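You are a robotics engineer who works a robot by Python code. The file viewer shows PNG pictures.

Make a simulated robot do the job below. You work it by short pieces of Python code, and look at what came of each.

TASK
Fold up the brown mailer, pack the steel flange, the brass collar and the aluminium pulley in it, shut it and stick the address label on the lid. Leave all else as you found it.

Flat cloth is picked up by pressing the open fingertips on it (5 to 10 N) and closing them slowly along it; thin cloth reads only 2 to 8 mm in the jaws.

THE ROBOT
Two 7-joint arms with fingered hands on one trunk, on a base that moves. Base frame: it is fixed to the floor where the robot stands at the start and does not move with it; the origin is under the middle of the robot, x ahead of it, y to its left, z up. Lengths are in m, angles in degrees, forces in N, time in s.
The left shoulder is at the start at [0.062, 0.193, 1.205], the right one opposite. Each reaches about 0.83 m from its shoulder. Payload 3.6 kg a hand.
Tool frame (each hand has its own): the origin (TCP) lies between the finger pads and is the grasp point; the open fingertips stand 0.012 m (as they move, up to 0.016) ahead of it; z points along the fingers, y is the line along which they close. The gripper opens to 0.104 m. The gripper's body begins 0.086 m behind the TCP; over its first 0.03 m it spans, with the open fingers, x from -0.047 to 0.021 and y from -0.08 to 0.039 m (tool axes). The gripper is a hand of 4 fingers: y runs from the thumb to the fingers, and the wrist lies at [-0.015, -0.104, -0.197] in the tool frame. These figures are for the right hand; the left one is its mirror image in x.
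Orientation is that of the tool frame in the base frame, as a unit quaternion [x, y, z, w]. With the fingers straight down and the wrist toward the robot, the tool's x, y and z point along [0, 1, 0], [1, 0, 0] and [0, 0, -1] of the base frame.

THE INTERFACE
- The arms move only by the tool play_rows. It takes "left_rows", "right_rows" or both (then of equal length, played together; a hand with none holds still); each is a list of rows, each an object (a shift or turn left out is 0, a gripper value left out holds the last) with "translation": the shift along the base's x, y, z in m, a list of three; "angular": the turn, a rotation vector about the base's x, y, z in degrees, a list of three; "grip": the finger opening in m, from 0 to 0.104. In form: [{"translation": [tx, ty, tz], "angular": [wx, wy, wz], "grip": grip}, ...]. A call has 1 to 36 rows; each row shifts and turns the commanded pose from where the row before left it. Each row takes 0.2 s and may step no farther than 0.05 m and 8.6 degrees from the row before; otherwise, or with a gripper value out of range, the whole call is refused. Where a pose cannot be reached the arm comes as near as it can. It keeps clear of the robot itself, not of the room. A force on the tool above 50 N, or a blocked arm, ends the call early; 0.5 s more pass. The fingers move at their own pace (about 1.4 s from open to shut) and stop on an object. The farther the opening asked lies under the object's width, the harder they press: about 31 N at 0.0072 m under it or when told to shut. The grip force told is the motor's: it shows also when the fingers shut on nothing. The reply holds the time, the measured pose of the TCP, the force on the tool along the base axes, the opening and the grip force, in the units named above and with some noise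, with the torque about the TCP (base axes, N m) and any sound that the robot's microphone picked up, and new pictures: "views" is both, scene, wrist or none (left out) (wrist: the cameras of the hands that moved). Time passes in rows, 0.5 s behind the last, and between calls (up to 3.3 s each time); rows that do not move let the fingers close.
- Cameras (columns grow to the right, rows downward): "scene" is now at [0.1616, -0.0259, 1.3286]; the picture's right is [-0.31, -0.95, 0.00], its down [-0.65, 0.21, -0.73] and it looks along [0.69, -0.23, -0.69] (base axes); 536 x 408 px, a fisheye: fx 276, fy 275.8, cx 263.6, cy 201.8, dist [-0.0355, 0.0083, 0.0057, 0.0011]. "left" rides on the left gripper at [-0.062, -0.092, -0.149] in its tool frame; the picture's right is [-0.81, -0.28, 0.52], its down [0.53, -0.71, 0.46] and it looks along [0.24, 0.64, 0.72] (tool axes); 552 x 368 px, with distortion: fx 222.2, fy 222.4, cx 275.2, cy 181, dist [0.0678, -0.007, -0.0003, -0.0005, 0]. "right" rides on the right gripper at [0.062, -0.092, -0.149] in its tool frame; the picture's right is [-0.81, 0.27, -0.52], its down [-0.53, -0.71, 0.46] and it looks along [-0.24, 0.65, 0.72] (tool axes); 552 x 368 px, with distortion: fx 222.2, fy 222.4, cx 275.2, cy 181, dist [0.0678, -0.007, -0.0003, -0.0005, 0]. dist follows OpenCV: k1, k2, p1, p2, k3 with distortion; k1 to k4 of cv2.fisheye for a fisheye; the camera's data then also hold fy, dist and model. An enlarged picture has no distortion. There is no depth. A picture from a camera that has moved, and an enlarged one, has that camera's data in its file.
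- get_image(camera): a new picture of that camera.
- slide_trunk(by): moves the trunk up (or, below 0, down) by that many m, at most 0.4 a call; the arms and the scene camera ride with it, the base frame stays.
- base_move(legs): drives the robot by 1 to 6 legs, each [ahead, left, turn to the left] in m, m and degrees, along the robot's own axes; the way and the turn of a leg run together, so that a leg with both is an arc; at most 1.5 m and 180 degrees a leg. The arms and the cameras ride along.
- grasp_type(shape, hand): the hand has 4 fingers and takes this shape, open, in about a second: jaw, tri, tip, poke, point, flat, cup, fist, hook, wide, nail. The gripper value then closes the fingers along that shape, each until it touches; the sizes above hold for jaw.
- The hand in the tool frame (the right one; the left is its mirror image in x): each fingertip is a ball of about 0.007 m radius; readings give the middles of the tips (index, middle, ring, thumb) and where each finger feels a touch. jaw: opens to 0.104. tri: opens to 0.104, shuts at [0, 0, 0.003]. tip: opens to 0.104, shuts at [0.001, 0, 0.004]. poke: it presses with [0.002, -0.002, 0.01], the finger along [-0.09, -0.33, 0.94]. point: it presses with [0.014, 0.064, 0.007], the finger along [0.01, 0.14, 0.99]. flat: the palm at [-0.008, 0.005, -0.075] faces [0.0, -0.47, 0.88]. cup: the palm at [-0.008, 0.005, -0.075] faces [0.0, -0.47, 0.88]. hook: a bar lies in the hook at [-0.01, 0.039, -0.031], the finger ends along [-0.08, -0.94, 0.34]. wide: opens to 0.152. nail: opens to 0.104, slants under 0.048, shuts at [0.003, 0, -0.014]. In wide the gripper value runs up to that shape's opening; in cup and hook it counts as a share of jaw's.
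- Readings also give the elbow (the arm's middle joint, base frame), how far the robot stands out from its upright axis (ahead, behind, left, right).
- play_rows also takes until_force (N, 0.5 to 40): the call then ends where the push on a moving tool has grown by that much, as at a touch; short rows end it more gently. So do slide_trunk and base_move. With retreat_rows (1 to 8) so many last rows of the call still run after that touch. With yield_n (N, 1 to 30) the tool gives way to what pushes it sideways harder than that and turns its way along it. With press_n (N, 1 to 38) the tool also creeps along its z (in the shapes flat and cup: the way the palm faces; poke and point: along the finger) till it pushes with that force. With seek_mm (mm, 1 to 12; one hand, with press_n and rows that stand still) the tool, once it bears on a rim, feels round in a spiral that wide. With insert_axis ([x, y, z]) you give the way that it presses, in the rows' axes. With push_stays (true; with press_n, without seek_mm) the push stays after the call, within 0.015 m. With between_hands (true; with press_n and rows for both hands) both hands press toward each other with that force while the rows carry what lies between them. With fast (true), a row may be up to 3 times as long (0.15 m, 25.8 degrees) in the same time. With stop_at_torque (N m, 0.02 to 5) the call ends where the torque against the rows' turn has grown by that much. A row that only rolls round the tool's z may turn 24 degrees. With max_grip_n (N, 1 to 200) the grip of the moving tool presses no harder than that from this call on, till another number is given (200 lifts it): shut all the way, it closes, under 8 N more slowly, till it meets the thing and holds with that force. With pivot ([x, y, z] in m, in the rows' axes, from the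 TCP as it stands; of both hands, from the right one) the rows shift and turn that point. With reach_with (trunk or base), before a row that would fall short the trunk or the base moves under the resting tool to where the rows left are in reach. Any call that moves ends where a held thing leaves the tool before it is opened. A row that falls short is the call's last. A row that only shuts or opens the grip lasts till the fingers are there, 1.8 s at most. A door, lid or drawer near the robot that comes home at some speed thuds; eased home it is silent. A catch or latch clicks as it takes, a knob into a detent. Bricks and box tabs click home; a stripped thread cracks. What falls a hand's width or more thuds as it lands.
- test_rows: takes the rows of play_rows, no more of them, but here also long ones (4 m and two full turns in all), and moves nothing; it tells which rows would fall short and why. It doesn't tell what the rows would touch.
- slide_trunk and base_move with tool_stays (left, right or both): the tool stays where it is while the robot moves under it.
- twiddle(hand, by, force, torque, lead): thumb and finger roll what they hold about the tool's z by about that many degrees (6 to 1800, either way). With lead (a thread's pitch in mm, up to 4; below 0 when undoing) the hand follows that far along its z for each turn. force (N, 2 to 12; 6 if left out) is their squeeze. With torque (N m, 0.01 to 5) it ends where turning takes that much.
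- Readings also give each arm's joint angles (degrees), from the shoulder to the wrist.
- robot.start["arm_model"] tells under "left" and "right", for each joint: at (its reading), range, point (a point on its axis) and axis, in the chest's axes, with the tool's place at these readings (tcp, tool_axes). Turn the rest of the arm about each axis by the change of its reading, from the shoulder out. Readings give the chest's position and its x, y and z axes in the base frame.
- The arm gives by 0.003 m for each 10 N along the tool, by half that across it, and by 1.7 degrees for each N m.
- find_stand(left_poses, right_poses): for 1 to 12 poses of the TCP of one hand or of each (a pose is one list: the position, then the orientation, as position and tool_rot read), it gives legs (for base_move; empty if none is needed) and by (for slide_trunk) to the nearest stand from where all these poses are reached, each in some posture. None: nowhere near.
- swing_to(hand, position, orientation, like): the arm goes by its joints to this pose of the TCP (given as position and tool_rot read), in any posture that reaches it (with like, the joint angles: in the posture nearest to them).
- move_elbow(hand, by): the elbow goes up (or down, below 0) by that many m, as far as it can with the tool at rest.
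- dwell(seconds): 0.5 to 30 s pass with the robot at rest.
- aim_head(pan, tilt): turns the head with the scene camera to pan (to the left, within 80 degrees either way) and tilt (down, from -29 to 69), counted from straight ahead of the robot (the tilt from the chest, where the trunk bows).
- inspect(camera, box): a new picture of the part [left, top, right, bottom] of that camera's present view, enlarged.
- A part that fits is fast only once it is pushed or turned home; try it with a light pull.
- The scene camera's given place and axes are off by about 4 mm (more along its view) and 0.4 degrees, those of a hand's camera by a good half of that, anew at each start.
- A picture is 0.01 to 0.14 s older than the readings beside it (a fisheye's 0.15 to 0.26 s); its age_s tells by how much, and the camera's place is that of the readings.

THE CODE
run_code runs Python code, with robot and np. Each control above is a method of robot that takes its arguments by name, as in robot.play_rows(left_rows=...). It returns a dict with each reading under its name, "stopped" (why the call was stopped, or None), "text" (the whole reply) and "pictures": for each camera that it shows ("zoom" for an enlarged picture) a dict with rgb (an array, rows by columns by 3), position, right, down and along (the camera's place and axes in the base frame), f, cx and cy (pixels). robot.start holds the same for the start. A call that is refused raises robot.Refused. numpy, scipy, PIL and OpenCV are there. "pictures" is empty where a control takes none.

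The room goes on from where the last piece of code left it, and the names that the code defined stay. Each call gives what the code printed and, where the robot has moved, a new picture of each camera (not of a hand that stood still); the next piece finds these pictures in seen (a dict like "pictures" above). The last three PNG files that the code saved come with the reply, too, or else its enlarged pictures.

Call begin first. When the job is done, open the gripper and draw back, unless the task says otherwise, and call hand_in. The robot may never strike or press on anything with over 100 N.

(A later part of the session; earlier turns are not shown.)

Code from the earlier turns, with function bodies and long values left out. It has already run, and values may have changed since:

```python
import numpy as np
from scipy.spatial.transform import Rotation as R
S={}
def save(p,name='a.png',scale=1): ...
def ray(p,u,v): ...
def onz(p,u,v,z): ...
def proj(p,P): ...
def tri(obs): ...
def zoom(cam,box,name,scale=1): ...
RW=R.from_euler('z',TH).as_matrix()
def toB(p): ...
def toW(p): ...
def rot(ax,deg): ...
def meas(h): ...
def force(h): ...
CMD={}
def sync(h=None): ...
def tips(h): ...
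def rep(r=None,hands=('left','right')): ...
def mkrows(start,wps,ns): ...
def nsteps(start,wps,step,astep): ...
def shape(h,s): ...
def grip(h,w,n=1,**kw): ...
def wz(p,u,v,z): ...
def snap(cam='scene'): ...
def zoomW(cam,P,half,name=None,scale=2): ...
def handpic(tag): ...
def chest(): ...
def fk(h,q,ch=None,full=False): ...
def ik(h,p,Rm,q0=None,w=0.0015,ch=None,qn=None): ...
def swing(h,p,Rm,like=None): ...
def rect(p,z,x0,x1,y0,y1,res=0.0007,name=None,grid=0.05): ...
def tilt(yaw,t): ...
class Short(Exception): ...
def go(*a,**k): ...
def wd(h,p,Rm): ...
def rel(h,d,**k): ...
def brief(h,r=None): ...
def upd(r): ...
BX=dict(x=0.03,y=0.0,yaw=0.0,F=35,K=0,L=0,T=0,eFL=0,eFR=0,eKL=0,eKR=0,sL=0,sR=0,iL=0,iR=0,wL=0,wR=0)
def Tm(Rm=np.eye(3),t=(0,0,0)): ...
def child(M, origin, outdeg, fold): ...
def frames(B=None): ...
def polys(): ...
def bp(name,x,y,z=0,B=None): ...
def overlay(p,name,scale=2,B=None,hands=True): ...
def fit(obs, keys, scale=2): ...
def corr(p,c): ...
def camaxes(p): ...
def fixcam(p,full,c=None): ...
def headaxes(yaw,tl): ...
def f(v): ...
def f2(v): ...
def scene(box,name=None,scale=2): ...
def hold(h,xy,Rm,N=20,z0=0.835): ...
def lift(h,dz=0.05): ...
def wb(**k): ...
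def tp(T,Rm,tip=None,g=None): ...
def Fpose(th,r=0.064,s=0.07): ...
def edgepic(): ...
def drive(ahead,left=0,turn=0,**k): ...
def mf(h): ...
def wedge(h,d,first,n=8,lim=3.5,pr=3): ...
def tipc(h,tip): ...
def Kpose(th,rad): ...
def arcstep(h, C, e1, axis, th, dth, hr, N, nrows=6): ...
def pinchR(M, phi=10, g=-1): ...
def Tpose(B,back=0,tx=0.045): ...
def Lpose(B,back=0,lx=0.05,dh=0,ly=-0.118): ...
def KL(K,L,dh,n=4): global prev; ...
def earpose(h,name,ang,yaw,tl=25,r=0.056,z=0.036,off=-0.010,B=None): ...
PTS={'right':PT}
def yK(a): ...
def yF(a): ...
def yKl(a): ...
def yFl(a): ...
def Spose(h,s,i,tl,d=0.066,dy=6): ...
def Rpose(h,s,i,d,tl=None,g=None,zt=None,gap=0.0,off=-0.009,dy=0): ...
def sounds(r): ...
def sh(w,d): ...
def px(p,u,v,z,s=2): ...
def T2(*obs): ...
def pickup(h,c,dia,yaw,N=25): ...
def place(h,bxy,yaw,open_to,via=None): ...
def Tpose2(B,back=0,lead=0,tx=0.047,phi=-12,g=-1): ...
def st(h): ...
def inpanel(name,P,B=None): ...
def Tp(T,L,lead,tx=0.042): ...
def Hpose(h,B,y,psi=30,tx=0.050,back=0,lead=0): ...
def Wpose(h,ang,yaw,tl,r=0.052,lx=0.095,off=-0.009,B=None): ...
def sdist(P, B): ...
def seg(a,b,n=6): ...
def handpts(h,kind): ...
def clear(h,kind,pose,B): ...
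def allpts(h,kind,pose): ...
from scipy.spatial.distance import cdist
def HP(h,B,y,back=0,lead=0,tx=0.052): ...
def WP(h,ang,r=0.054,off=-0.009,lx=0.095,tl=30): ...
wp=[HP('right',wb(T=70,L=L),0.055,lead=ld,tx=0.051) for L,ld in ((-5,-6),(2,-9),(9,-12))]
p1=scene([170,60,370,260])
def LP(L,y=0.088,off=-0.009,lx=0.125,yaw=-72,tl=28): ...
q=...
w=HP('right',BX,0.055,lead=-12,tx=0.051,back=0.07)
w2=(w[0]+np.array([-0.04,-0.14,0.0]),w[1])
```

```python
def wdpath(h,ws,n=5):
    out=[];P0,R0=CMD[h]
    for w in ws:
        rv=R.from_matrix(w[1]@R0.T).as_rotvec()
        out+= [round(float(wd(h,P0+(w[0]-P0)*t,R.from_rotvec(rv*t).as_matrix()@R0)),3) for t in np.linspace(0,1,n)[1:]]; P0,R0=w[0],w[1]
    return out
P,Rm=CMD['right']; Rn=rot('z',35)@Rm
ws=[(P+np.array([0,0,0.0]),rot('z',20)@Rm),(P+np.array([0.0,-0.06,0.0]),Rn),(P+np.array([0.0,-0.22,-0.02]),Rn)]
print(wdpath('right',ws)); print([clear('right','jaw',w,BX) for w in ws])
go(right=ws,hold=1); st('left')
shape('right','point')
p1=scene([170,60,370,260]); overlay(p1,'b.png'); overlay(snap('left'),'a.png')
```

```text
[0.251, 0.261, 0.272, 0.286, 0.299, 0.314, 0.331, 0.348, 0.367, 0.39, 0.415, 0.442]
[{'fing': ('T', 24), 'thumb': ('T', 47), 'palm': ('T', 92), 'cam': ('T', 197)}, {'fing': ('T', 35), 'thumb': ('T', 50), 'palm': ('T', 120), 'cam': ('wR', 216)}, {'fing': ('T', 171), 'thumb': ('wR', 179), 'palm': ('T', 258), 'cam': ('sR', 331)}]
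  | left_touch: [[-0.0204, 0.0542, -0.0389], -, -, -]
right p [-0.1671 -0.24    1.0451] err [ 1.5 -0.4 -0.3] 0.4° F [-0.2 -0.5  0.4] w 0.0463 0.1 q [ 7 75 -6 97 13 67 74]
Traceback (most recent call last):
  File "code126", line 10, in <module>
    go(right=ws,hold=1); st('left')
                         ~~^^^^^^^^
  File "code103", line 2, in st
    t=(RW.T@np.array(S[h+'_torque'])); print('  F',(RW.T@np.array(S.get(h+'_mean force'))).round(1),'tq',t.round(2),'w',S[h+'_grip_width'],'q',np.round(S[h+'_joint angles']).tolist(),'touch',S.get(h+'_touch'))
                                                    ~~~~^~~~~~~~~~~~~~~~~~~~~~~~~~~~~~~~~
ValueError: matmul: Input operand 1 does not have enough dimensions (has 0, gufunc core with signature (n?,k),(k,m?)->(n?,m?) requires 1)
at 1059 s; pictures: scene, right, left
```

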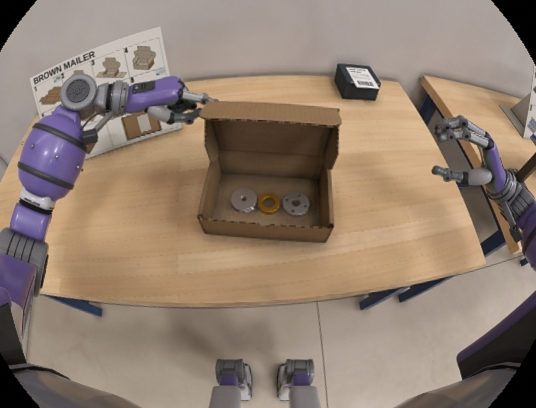

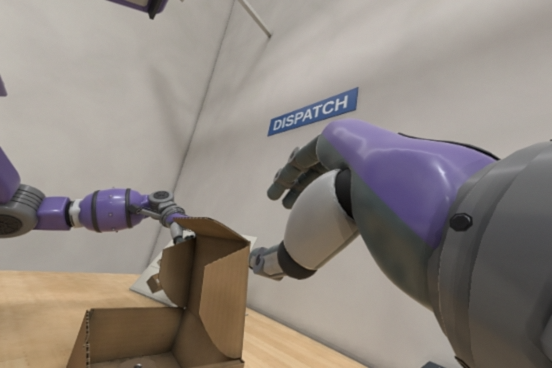

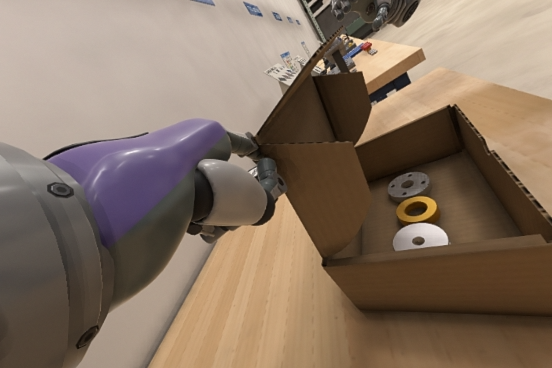

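```python
def st(h):
    t=(RW.T@np.array(S[h+'_torque'])); F=S.get(h+'_mean force'); F=S[h+'_contact_force'] if F is None else F
    print(' ',h[0],'F',(RW.T@np.array(F)).round(1),'tq',t.round(2),'q',np.round(S[h+'_joint angles']).tolist(),'touch',S.get(h+'_touch'))
shape('right','point')
for Ls in ([14,20,26],[33,40,46]):
    r=go(left=[LP(L) for L in Ls],step=0.008,hold=3,quiet=True); st('left'); sounds(r)
BX.update(L=46,T=67)
r=upd(robot.dwell(seconds=0.5))
p1=scene([180,80,360,260],'c.png'); overlay(p1,'b.png'); overlay(snap('left'),'a.png')
def TP(L,T,y=0.0,r=0.040,off=-0.008,yaw=45,tl=35): return tp(bp('T',r,y,off,wb(L=L,T=T)),tilt(yaw,tl),PTS['right'])
for yaw,tl in ((30,35),(45,30),(45,45)):
    q=[30,40,0,120,70,-60,-20]; print(yaw,tl)
    for L,T in ((46,67),(52,85),(58,104),(70,104)):
        w=TP(L,T,yaw=yaw,tl=tl); q,e,a=ik('right',*w,q); print('  ',q.round(0),round(e,4),round(wd('right',*w),3),clear('right','point',w,wb(L=L,T=T)), 'minz',allpts('right','point',w)[:,2].min().round(3))
```

```text
right point [[0.014, 0.0662, -0.0012], [-0.01, -0.0066, -0.0544], [-0.0247, -0.0102, -0.0562], [0.019, 0.0331, -0.0283]] None
  l F [0.9 0.2 0.7] tq [-0.04  0.01  0.05] q [50.0, 44.0, -18.0, 102.0, 100.0, -66.0, -52.0] touch [[-0.0186, 0.0601, 0.0013], None, None, None]
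  l F [0.9 0.1 1.7] tq [-0.11  0.03  0.06] q [40.0, 47.0, -14.0, 108.0, 101.0, -63.0, -53.0] touch [[-0.0177, 0.0603, 0.0016], None, None, None]
30 35
   [ -7.   6. -10. 141.  37. -36. -34.] 0.0352 0.205 {'shaft': ('T', 23), 'curl': ('T', 20), 'thumb': ('T', 32), 'palm': ('T', 77), 'cam': ('T', 183)} minz 0.962
   [-11.   3. -10. 141.  35. -37. -38.] 0.0215 0.225 {'shaft': ('T', 24), 'curl': ('T', 25), 'thumb': ('T', 43), 'palm': ('T', 77), 'cam': ('T', 195)} minz 0.934
   [-12.   0.  -9. 141.  32. -39. -38.] 0.006 0.248 {'shaft': ('T', 21), 'curl': ('T', 27), 'thumb': ('F', 52), 'palm': ('T', 65), 'cam': ('F', 204)} minz 0.909
   [-14.   2. -10. 137.  33. -34. -40.] 0.0 0.273 {'shaft': ('T', 19), 'curl': ('F', 26), 'thumb': ('F', 52), 'palm': ('L', 56), 'cam': ('F', 201)} minz 0.876
45 30
   [ 11.  26.  -7. 141.  52. -55. -21.] 0.0215 0.22 {'shaft': ('T', 23), 'curl': ('T', 18), 'thumb': ('T', 18), 'palm': ('T', 73), 'cam': ('T', 165)} minz 0.969
   [  5.  23.  -7. 141.  48. -52. -25.] 0.0129 0.235 {'shaft': ('T', 22), 'curl': ('T', 14), 'thumb': ('T', 31), 'palm': ('T', 62), 'cam': ('T', 178)} minz 0.941
   [  2.  20.  -9. 141.  42. -51. -26.] 0.0002 0.256 {'shaft': ('T', 19), 'curl': ('T', 10), 'thumb': ('T', 45), 'palm': ('L', 44), 'cam': ('F', 186)} minz 0.916
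   [ -1.  21. -10. 137.  44. -44. -31.] 0.0 0.277 {'shaft': ('T', 16), 'curl': ('T', 7), 'thumb': ('F', 37), 'palm': ('T', 36), 'cam': ('F', 178)} minz 0.883
45 45
   [ -1.  25.  -9. 140.  56. -32. -36.] 0.0 0.262 {'shaft': ('T', 21), 'curl': ('T', 4), 'thumb': ('T', 20), 'palm': ('T', 55), 'cam': ('T', 156)} minz 0.948
   [ -2.  27. -12. 136.  61. -26. -42.] 0.0 0.281 {'shaft': ('T', 21), 'curl': ('T', 5), 'thumb': ('T', 24), 'palm': ('T', 52), 'cam': ('T', 166)} minz 0.92
   [ -1.  31. -15. 131.  66. -19. -48.] 0.0 0.304 {'shaft': ('T', 20), 'curl': ('T', 5), 'thumb': ('F', 29), 'palm': ('T', 41), 'cam': ('F', 167)} minz 0.895
   [  3.  40. -27. 125.  73.  -4. -51.] 0.0 0.329 {'shaft': ('T', 18), 'curl': ('T', 6), 'thumb': ('F', 34), 'palm': ('L', 33), 'cam': ('F', 169)} minz 0.863
at 1065 s; pictures: scene, right, left, c.png, b.png, a.png
```

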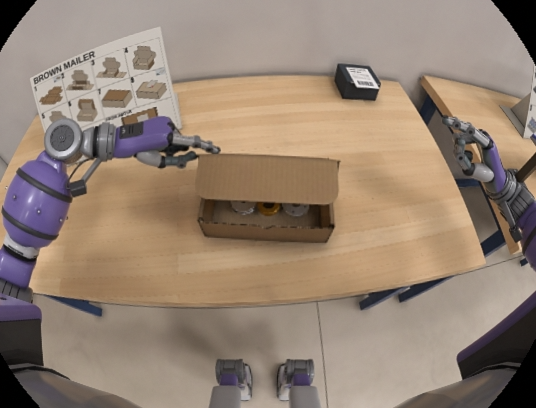

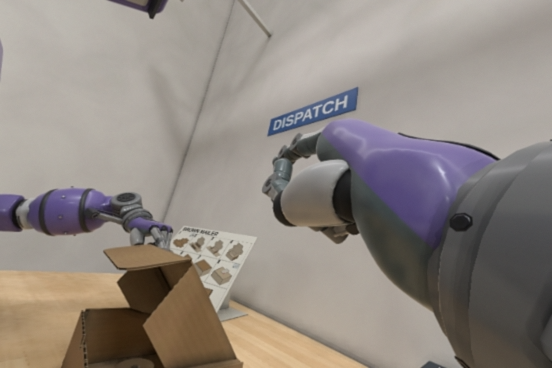

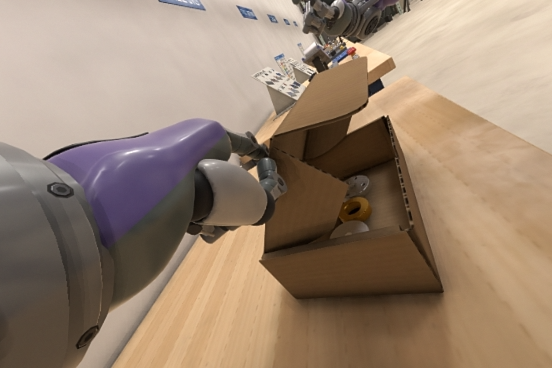

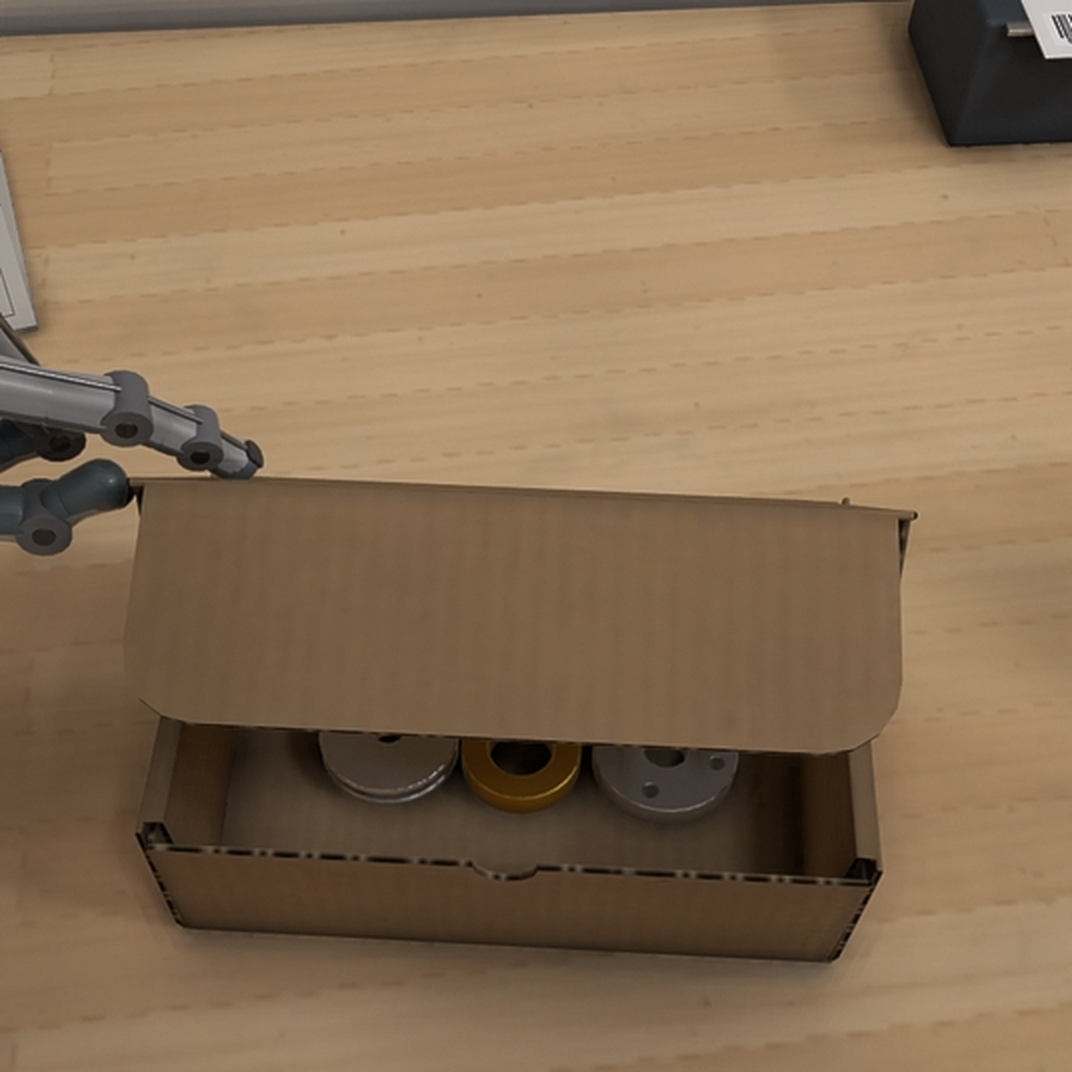

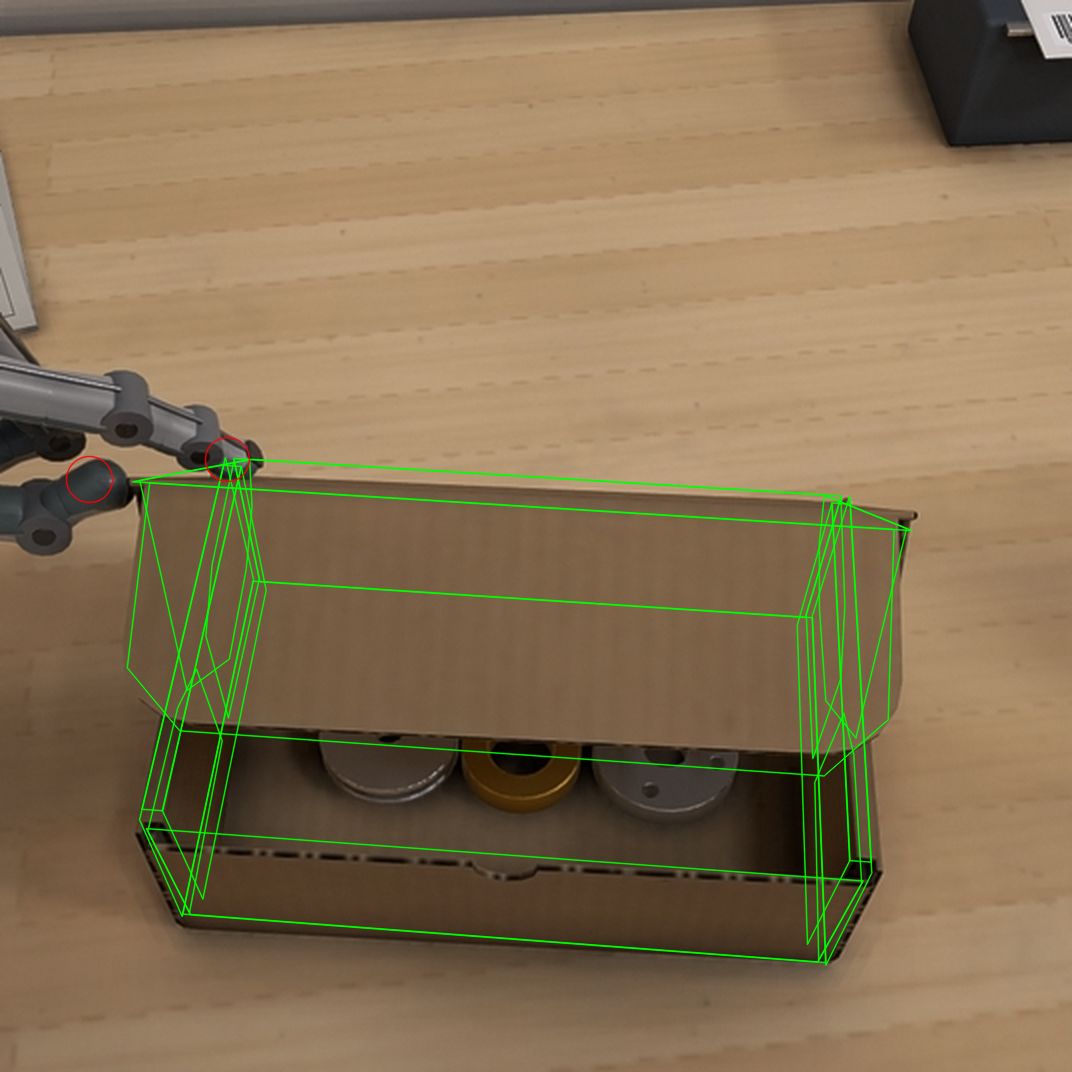

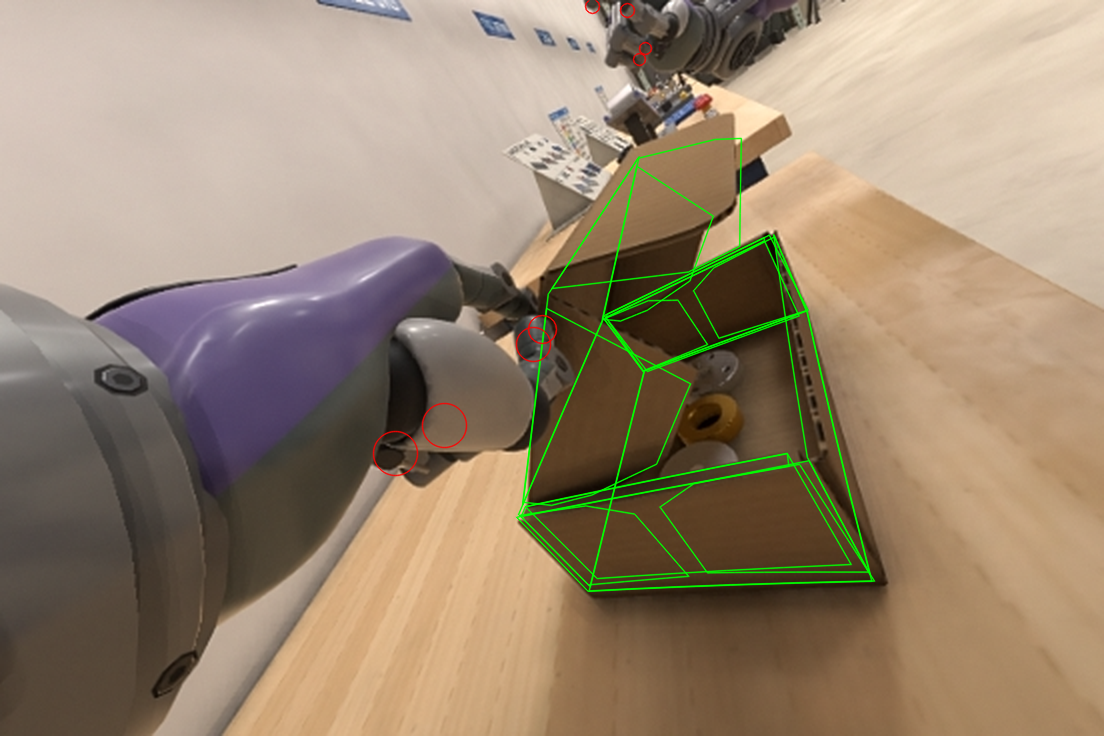

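```python
pl=snap('left')
obs=[(p1,148,846,'F',0.078,-0.119),(p1,872,884,'F',0.078,0.119),(p1,184,924,'base',-0.080,0.122),(p1,834,958,'base',-0.080,-0.122),
     (p1,133,481,'L',0.156,0.112),(p1,916,515,'L',0.156,-0.112),(p1,190,722,'T',0.072,0.090),(p1,832,752,'T',0.072,-0.090),
     (pl,886,584,'base',-0.081,0.1235),(pl,590,596,'base',0.081,0.1235),(pl,542,277,'L',0.156,0.112),(pl,635,147,'L',0.156,-0.112)]
fit(obs,['x','y','yaw','L','T','F'])
r=upd(robot.dwell(seconds=4)); st('left'); print(S['right_mean force'])
print(inpanel('L',tips('left')[0]))
overlay(p1,'b.png'); overlay(pl,'a.png')
print(CMD['right'][0])
```

```text
{'x': -0.1202, 'y': 0.0251, 'yaw': -3.0923, 'L': 44.1011, 'T': 69.3076, 'F': 85.5741} res [ 1.  0. -2.  0.  2.  1. -3.  2. -0. -6.  1. -5. -4.  3.  3.  6.  0. -6.  2. -1.  3.  8. -3.  8.]
  l F [ 0.7 -0.3  1.3] tq [-0.05 -0.    0.05] q [40.0, 47.0, -14.0, 108.0, 101.0, -63.0, -53.0] touch [[-0.0179, 0.0596, 0.0029], None, None, None]
[-0.05, 0.07, -0.06]
[ 0.1199  0.093  -0.0049]
[-0.1687 -0.2396  1.0454]
at 1069 s; pictures: scene, left, b.png, a.png
```

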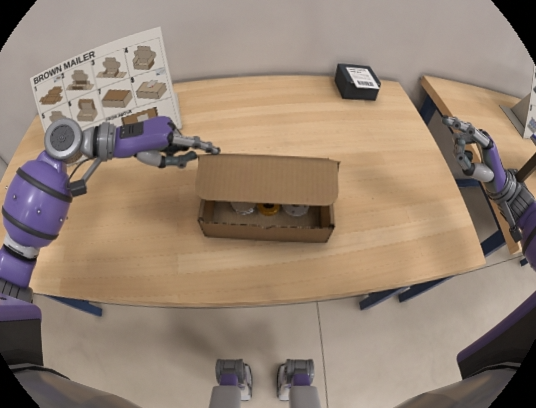

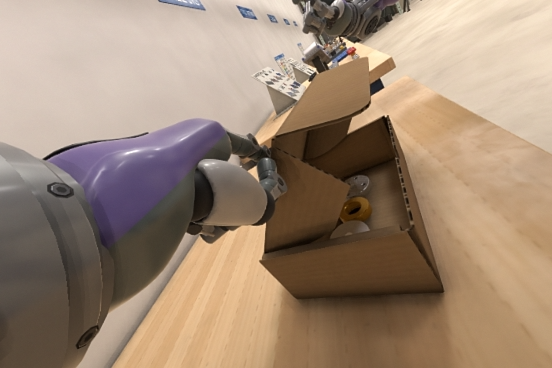

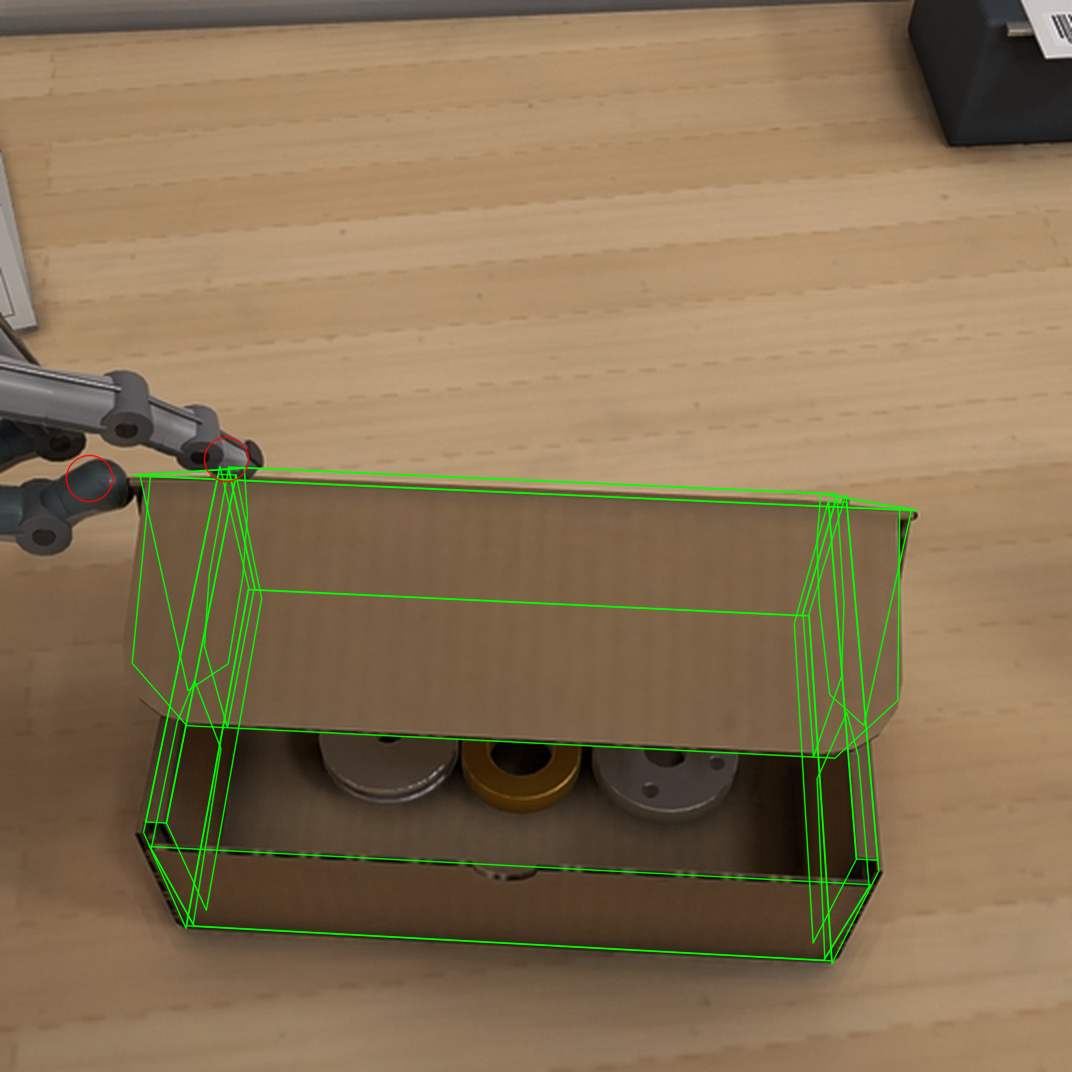

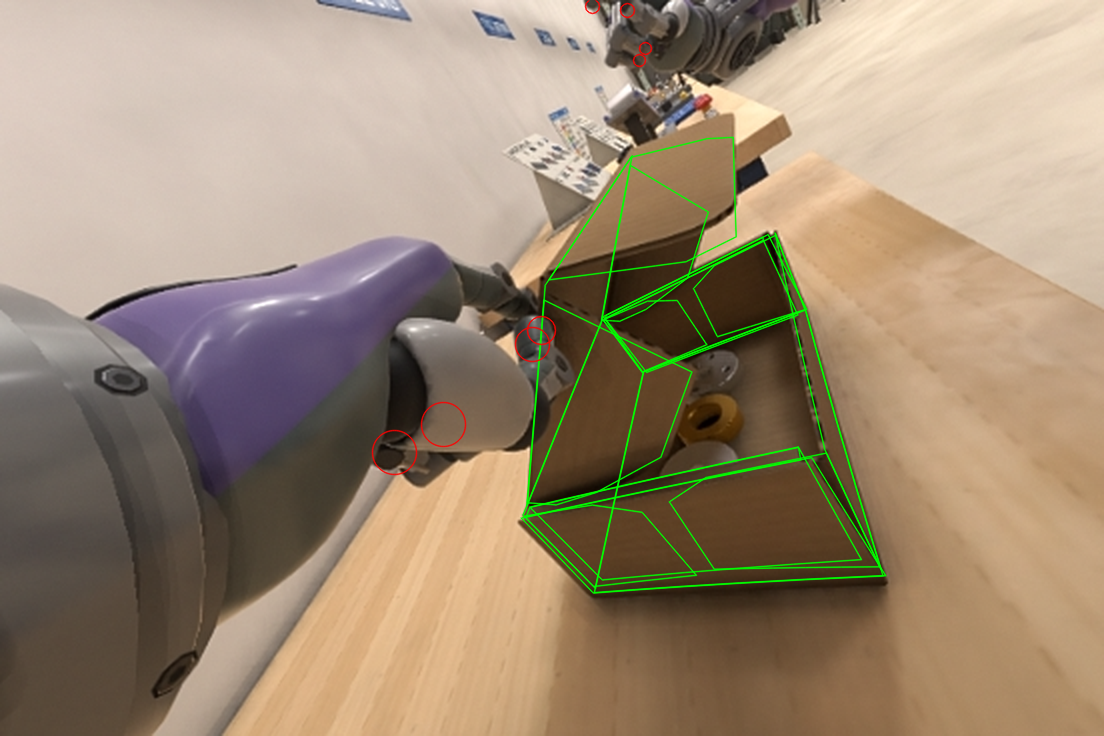

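```python
drive(-0.06,0,0,tool_stays='left'); st('left')
def TP(L,T,y=0.03,r=0.040,off=-0.007,yaw=35,tl=35): return tp(bp('T',r,y,off,wb(L=L,T=T)),tilt(yaw,tl),PTS['right'])
q=[10,30,-5,125,55,-45,-25]
for L,T,off in ((44,68,-0.04),(44,68,-0.007),(52,85,-0.007),(58,100,-0.007),(72,98,-0.007)):
    w=TP(L,T,off=off); q,e,a=ik('right',*w,q); print('  ',w[0].round(3),q.round(0),round(e,4),round(wd('right',*w),3),clear('right','point',w,wb(L=L,T=T)))
w=TP(44,68,off=-0.04); w0=(w[0]+np.array([0.02,-0.22,0.0]),rot('z',15)@w[1]); q1,e,a=ik('right',*w0,[10,45,0,120,80,-45,-25]); print(w0[0].round(3),q1.round(0),e,wd('right',*w0))
q0=np.array(S['right_joint angles'],float); print(q0)
for t in np.linspace(0,1,7):
    P,RR=fk('right',q0+(q1-q0)*t,chest()); print(P.round(3),clear('right','point',(P,RR),BX))
CMDr=CMD['right']; CMD['right']=w0; print(wdpath('right',[w])); CMD['right']=CMDr
```

```text
None robot at [-0.632   0.0305] 0.3000000000000007
  l F [-0.1 -0.2  0.6] tq [-0.03  0.03  0.  ] q [52.0, 40.0, -19.0, 94.0, 99.0, -68.0, -57.0] touch [[-0.018, 0.0588, 0.003], None, None, None]
   [-0.229  0.016  0.977] [ 17.   7. -14. 141.  27. -61. -14.] 0.0216 0.23 {'shaft': ('T', 55), 'curl': ('T', 51), 'thumb': ('T', 48), 'palm': ('T', 107), 'cam': ('T', 197)}
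   [-0.218  0.016  0.946] [ 13.   6. -15. 141.  22. -58. -15.] 0.0 0.256 {'shaft': ('T', 22), 'curl': ('T', 18), 'thumb': ('T', 28), 'palm': ('T', 74), 'cam': ('T', 176)}
   [-0.226  0.016  0.914] [  8.   8. -16. 138.  23. -50. -18.] 0.0 0.272 {'shaft': ('T', 22), 'curl': ('T', 21), 'thumb': ('T', 39), 'palm': ('T', 72), 'cam': ('T', 189)}
   [-0.225  0.016  0.891] [  7.   9. -16. 134.  24. -45. -20.] 0.0 0.289 {'shaft': ('T', 20), 'curl': ('T', 21), 'thumb': ('F', 50), 'palm': ('L', 61), 'cam': ('F', 199)}
   [-0.234  0.017  0.853] [  4.  11. -18. 129.  26. -36. -23.] 0.0 0.312 {'shaft': ('T', 19), 'curl': ('F', 21), 'thumb': ('F', 50), 'palm': ('L', 53), 'cam': ('F', 196)}
[-0.209 -0.204  0.977] [  9.  45.  22. 122. 100. -56. -47.] 8.854304597625929e-06 0.3413261265582388
[ 7.2 75.2 -5.6 97.  13.4 67.  73.9]
[-0.227 -0.24   1.045] {'shaft': ('L', 208), 'curl': ('L', 216), 'thumb': ('T', 208), 'palm': ('L', 277), 'cam': ('T', 337)}
[-0.147 -0.268  1.066] {'shaft': ('L', 231), 'curl': ('L', 239), 'thumb': ('L', 214), 'palm': ('L', 282), 'cam': ('T', 289)}
[-0.1   -0.305  1.058] {'shaft': ('L', 260), 'curl': ('L', 266), 'thumb': ('L', 238), 'palm': ('L', 280), 'cam': ('T', 260)}
[-0.087 -0.32   1.026] {'shaft': ('L', 261), 'curl': ('L', 269), 'thumb': ('L', 244), 'palm': ('L', 271), 'cam': ('T', 245)}
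[-0.104 -0.301  0.99 ] {'shaft': ('L', 222), 'curl': ('L', 239), 'thumb': ('wR', 221), 'palm': ('L', 243), 'cam': ('T', 238)}
[-0.146 -0.256  0.972] {'shaft': ('L', 150), 'curl': ('L', 184), 'thumb': ('L', 180), 'palm': ('L', 199), 'cam': ('T', 245)}
[-0.209 -0.204  0.977] {'shaft': ('L', 96), 'curl': ('L', 139), 'thumb': ('T', 146), 'palm': ('T', 179), 'cam': ('T', 272)}
[0.296, 0.259, 0.235, 0.23]
at 1071 s; pictures: scene, right, left
```

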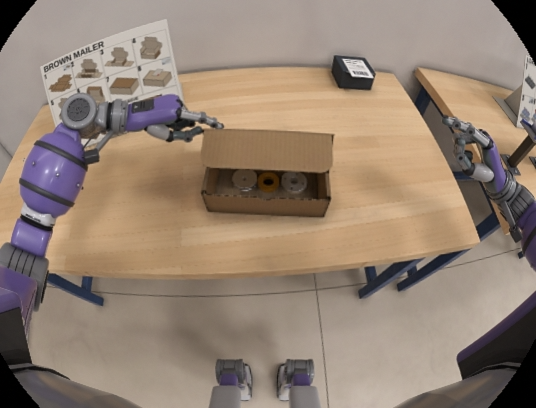

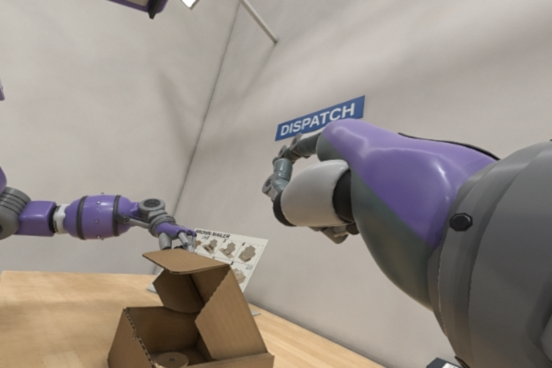

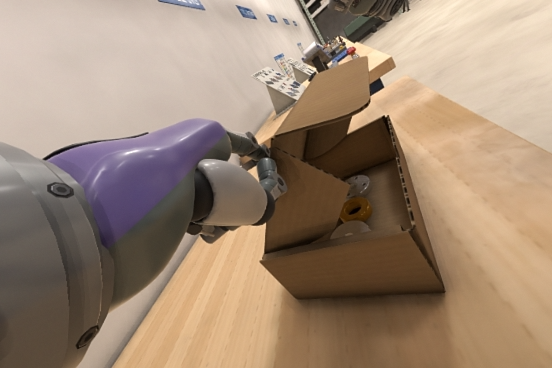

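```python
r=go(left=[LP(L,off=-0.006,lx=0.122) for L in (47,51,55)],step=0.008,hold=3,quiet=True); st('left')
BX.update(L=55,T=68)
def TP(L,T,y=0.03,r=0.040,off=-0.007,yaw=36,tl=40): return tp(bp('T',r,y,off,wb(L=L,T=T)),tilt(yaw,tl),PTS['right'])
w=TP(55,68,off=-0.028); w0=(w[0]+np.array([-0.0,-0.22,0.02]),rot('z',15)@w[1]); q1,e,a=ik('right',*w0,[10,45,10,120,90,-50,-35])
swing('right',*w0,q1)
print(wdpath('right',[w])); 
for t in np.linspace(0,1,5):
    print(clear('right','point',(w0[0]+(w[0]-w0[0])*t,rot('z',15*(1-t))@w[1]),BX))
r=upd(robot.dwell(seconds=0.5))
p1=scene([185,90,345,250],'c.png'); overlay(p1,'b.png'); pw=snap('right'); overlay(pw,'a.png')
```

```text
l F [0.9 1.  1.7] tq [-0.11  0.01  0.05] q [48.0, 41.0, -18.0, 96.0, 100.0, -66.0, -59.0] touch [[-0.0171, 0.0586, 0.0035], None, None, None]
  | left_touch: [[-0.017, 0.0591, 0.0041], -, -, -]
right p [-0.2441 -0.2015  0.9495] err [-1.4 -0.5 -0.4] 0.3° F [-0.7  0.4  0.2] w 0.0001 0.1 q [  0  38  26 122 108 -55 -61]
[0.302, 0.272, 0.257, 0.258]
{'shaft': ('T', 105), 'curl': ('T', 145), 'thumb': ('T', 151), 'palm': ('T', 190), 'cam': ('T', 286)}
{'shaft': ('T', 64), 'curl': ('T', 95), 'thumb': ('T', 99), 'palm': ('T', 147), 'cam': ('T', 243)}
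{'shaft': ('T', 51), 'curl': ('T', 56), 'thumb': ('T', 58), 'palm': ('T', 117), 'cam': ('T', 211)}
{'shaft': ('T', 47), 'curl': ('T', 37), 'thumb': ('T', 40), 'palm': ('T', 92), 'cam': ('T', 191)}
{'shaft': ('T', 43), 'curl': ('T', 36), 'thumb': ('T', 42), 'palm': ('T', 90), 'cam': ('T', 191)}
at 1077 s; pictures: scene, right, left, c.png, b.png, a.png
```

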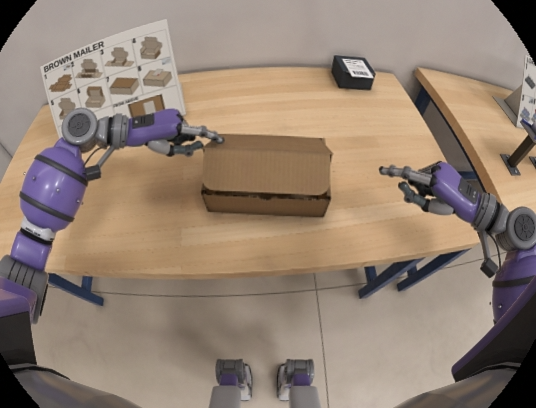

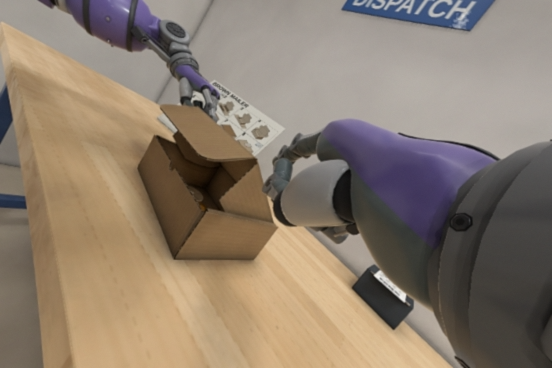

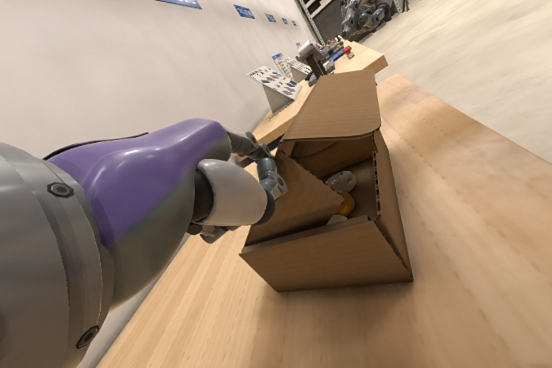

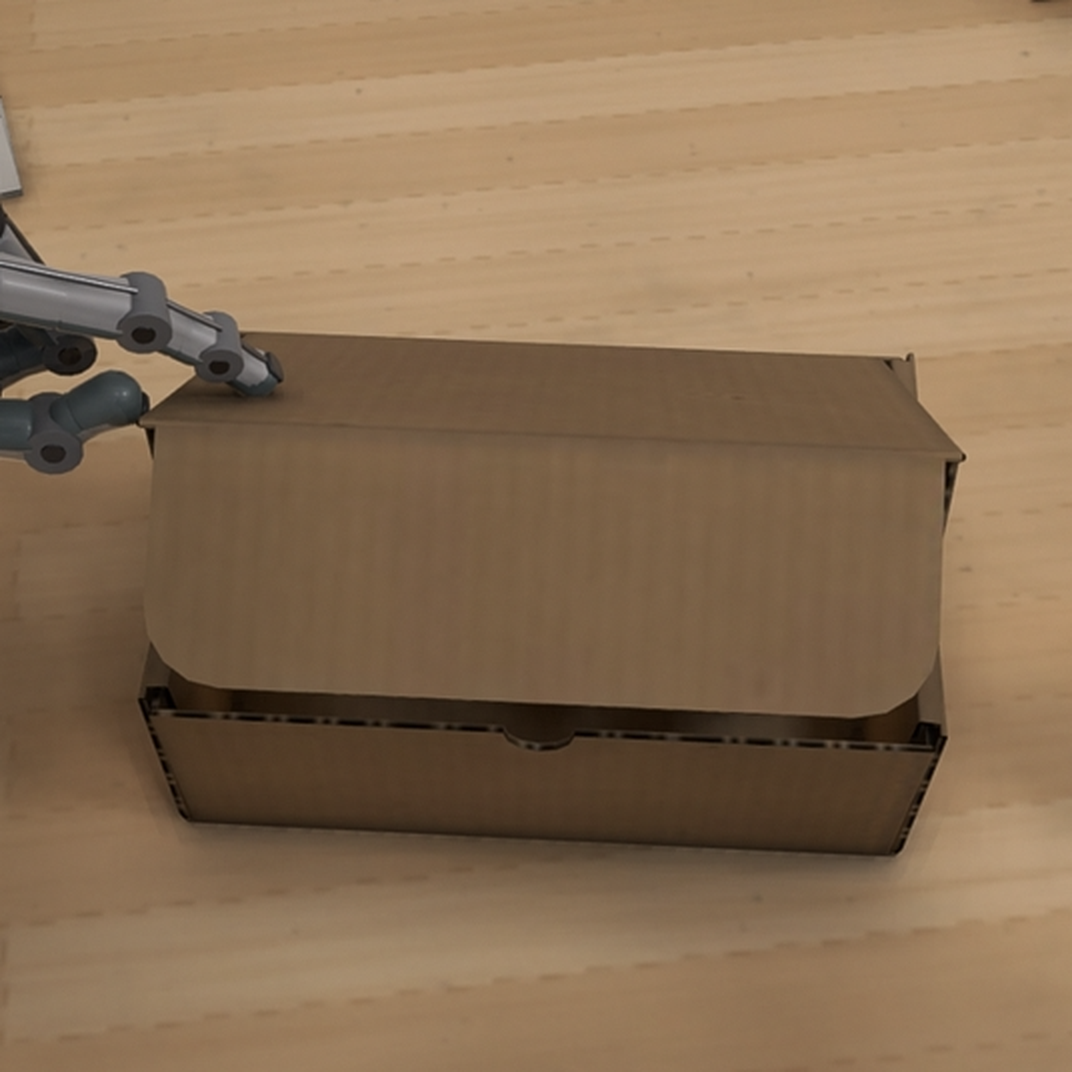

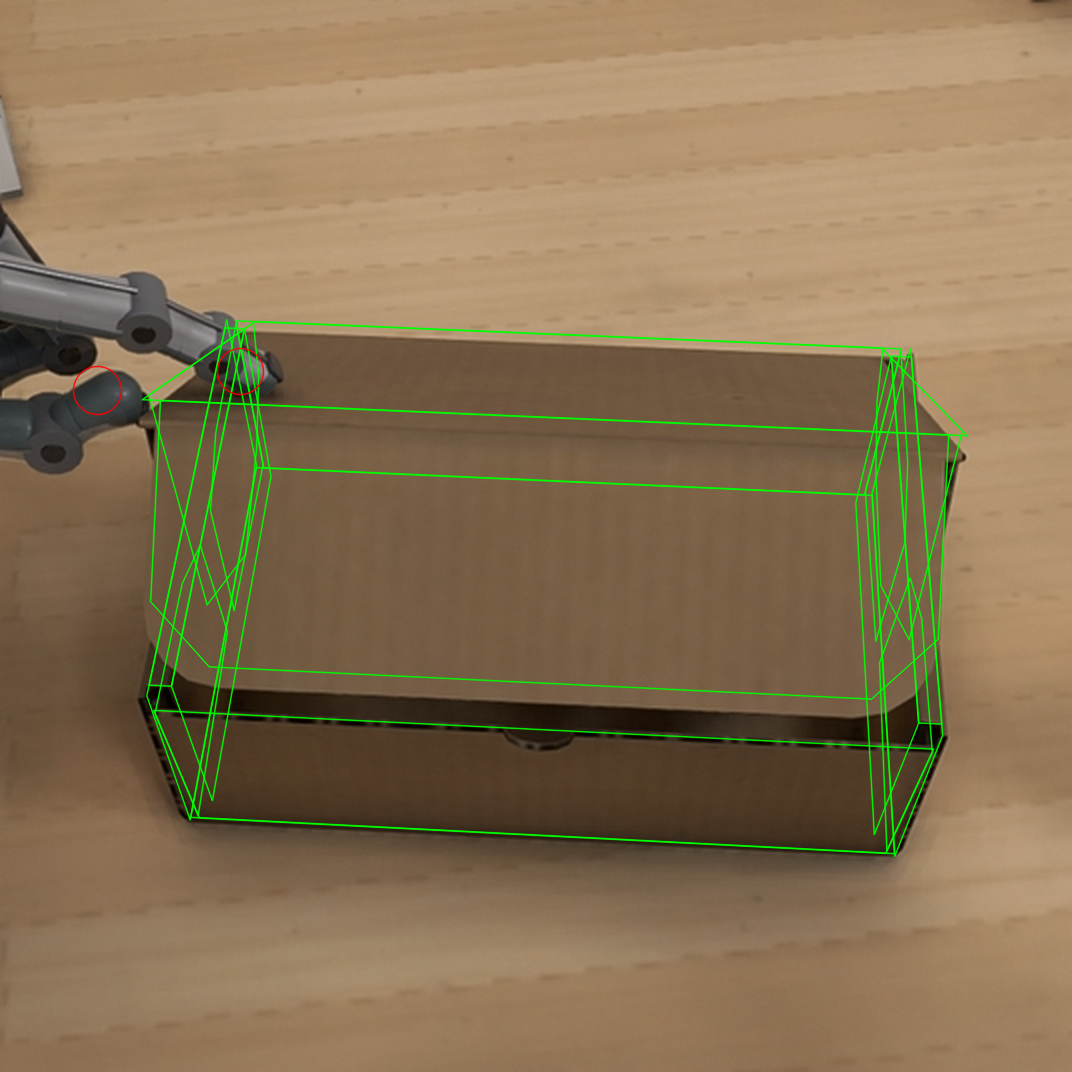

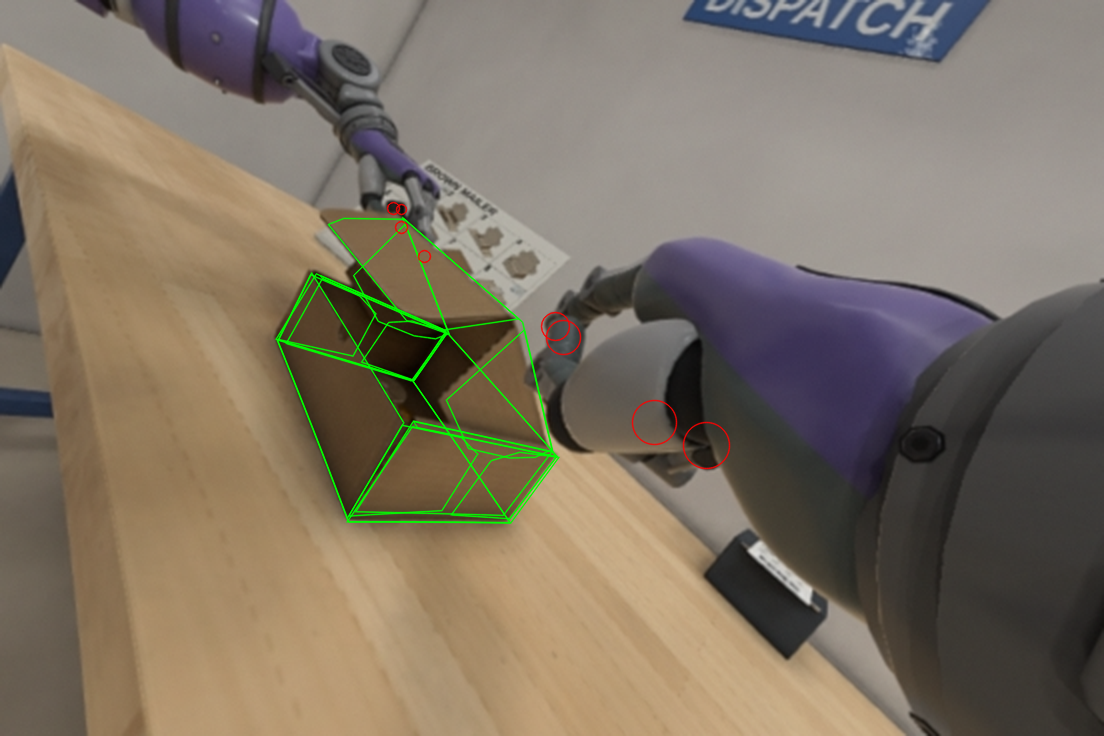

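```python
obs=[(p1,151,710,'F',0.078,-0.119),(p1,935,749,'F',0.078,0.119),(p1,186,817,'base',-0.080,0.122),(p1,897,851,'base',-0.080,-0.122),
     (p1,142,422,'L',0.156,0.112),(p1,964,457,'L',0.156,-0.112),(p1,205,685,'T',0.072,0.090),(p1,872,717,'T',0.072,-0.090),(p1,243,333,'L',0,0.112),(p1,886,359,'L',0,-0.112),
     (pw,347,518,'base',-0.081,-0.1235),(pw,510,520,'base',0.081,-0.1235),(pw,519,316,'L',0.156,-0.112),(pw,322,213,'T',0.072,0.095)]
fit(obs,['x','y','yaw','L','T','F','K'])
L0,T0=BX['L'],BX['T']
w=TP(L0,T0,off=-0.026); print(wdpath('right',[w]))
go(right=[w],hold=1)
r=go(right=[TP(L0,T0,off=-0.004)],step=0.004,until_force=1.2,quiet=True); r=rel('right',[0,0,0],hold=3,quiet=True); st('right'); st('left')
print(inpanel('T',tips('right')[0]))
p1=scene([185,90,345,250]); overlay(p1,'b.png'); overlay(snap('left'),'a.png')
```

```text
{'x': -0.1201, 'y': 0.0255, 'yaw': -2.9396, 'L': 51.2701, 'T': 64.8712, 'F': 85.4191, 'K': 92.8122} res [ 1.  1. -2. -1.  4.  1. -3.  1. -5. -3.  3. -3. -2.  2.  1.  1.  8. -0. -6. -1.  1.  5.  1.  3. -3.  4. -4.  2.]
[0.301, 0.271, 0.254, 0.255]
  | left_touch: [[-0.0174, 0.0601, 0.0029], -, -, -]
right p [-0.2474  0.0185  0.93  ] err [ 0.4 -0.9  0.5] 0.3° F [ 0.2 -0.4  1.2] w 0.0001 0.1 q [  2   8 -16 141  27 -44 -22]
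STOPPED: stopped in row 6 (right hand): the force on the tool changed by as much as was asked; the commanded pose now lies on the row's line, as far along as the tool got
  | left_touch: [[-0.0166, 0.0587, 0.0036], -, -, -]
  | right_touch: [[0.0124, 0.0612, 0.0059], -, -, -]
  | stopped in row 6 (right hand): the force on the tool changed by as much as was asked; the commanded pose now lies on the row's line, as far along as the tool got
right p [-0.2385  0.0178  0.9109] err [0. 0. 0.] 0.0° F [-0.4 -0.4  0.2] w 0.0001 0.1 q [  4  13 -18 137  26 -38 -19]
  r F [-0.6  0.   0.2] tq [ 0.01 -0.06  0.  ] q [4.0, 13.0, -18.0, 137.0, 26.0, -38.0, -19.0] touch [[0.012, 0.0614, 0.0069], None, None, None]
  l F [ 0.5 -0.2  0.8] tq [0.   0.   0.01] q [48.0, 41.0, -18.0, 97.0, 99.0, -66.0, -59.0] touch [[-0.0168, 0.0591, 0.0038], None, None, None]
[ 0.0442  0.0267 -0.0021]
at 1083 s; pictures: scene, right, left, b.png, a.png
```

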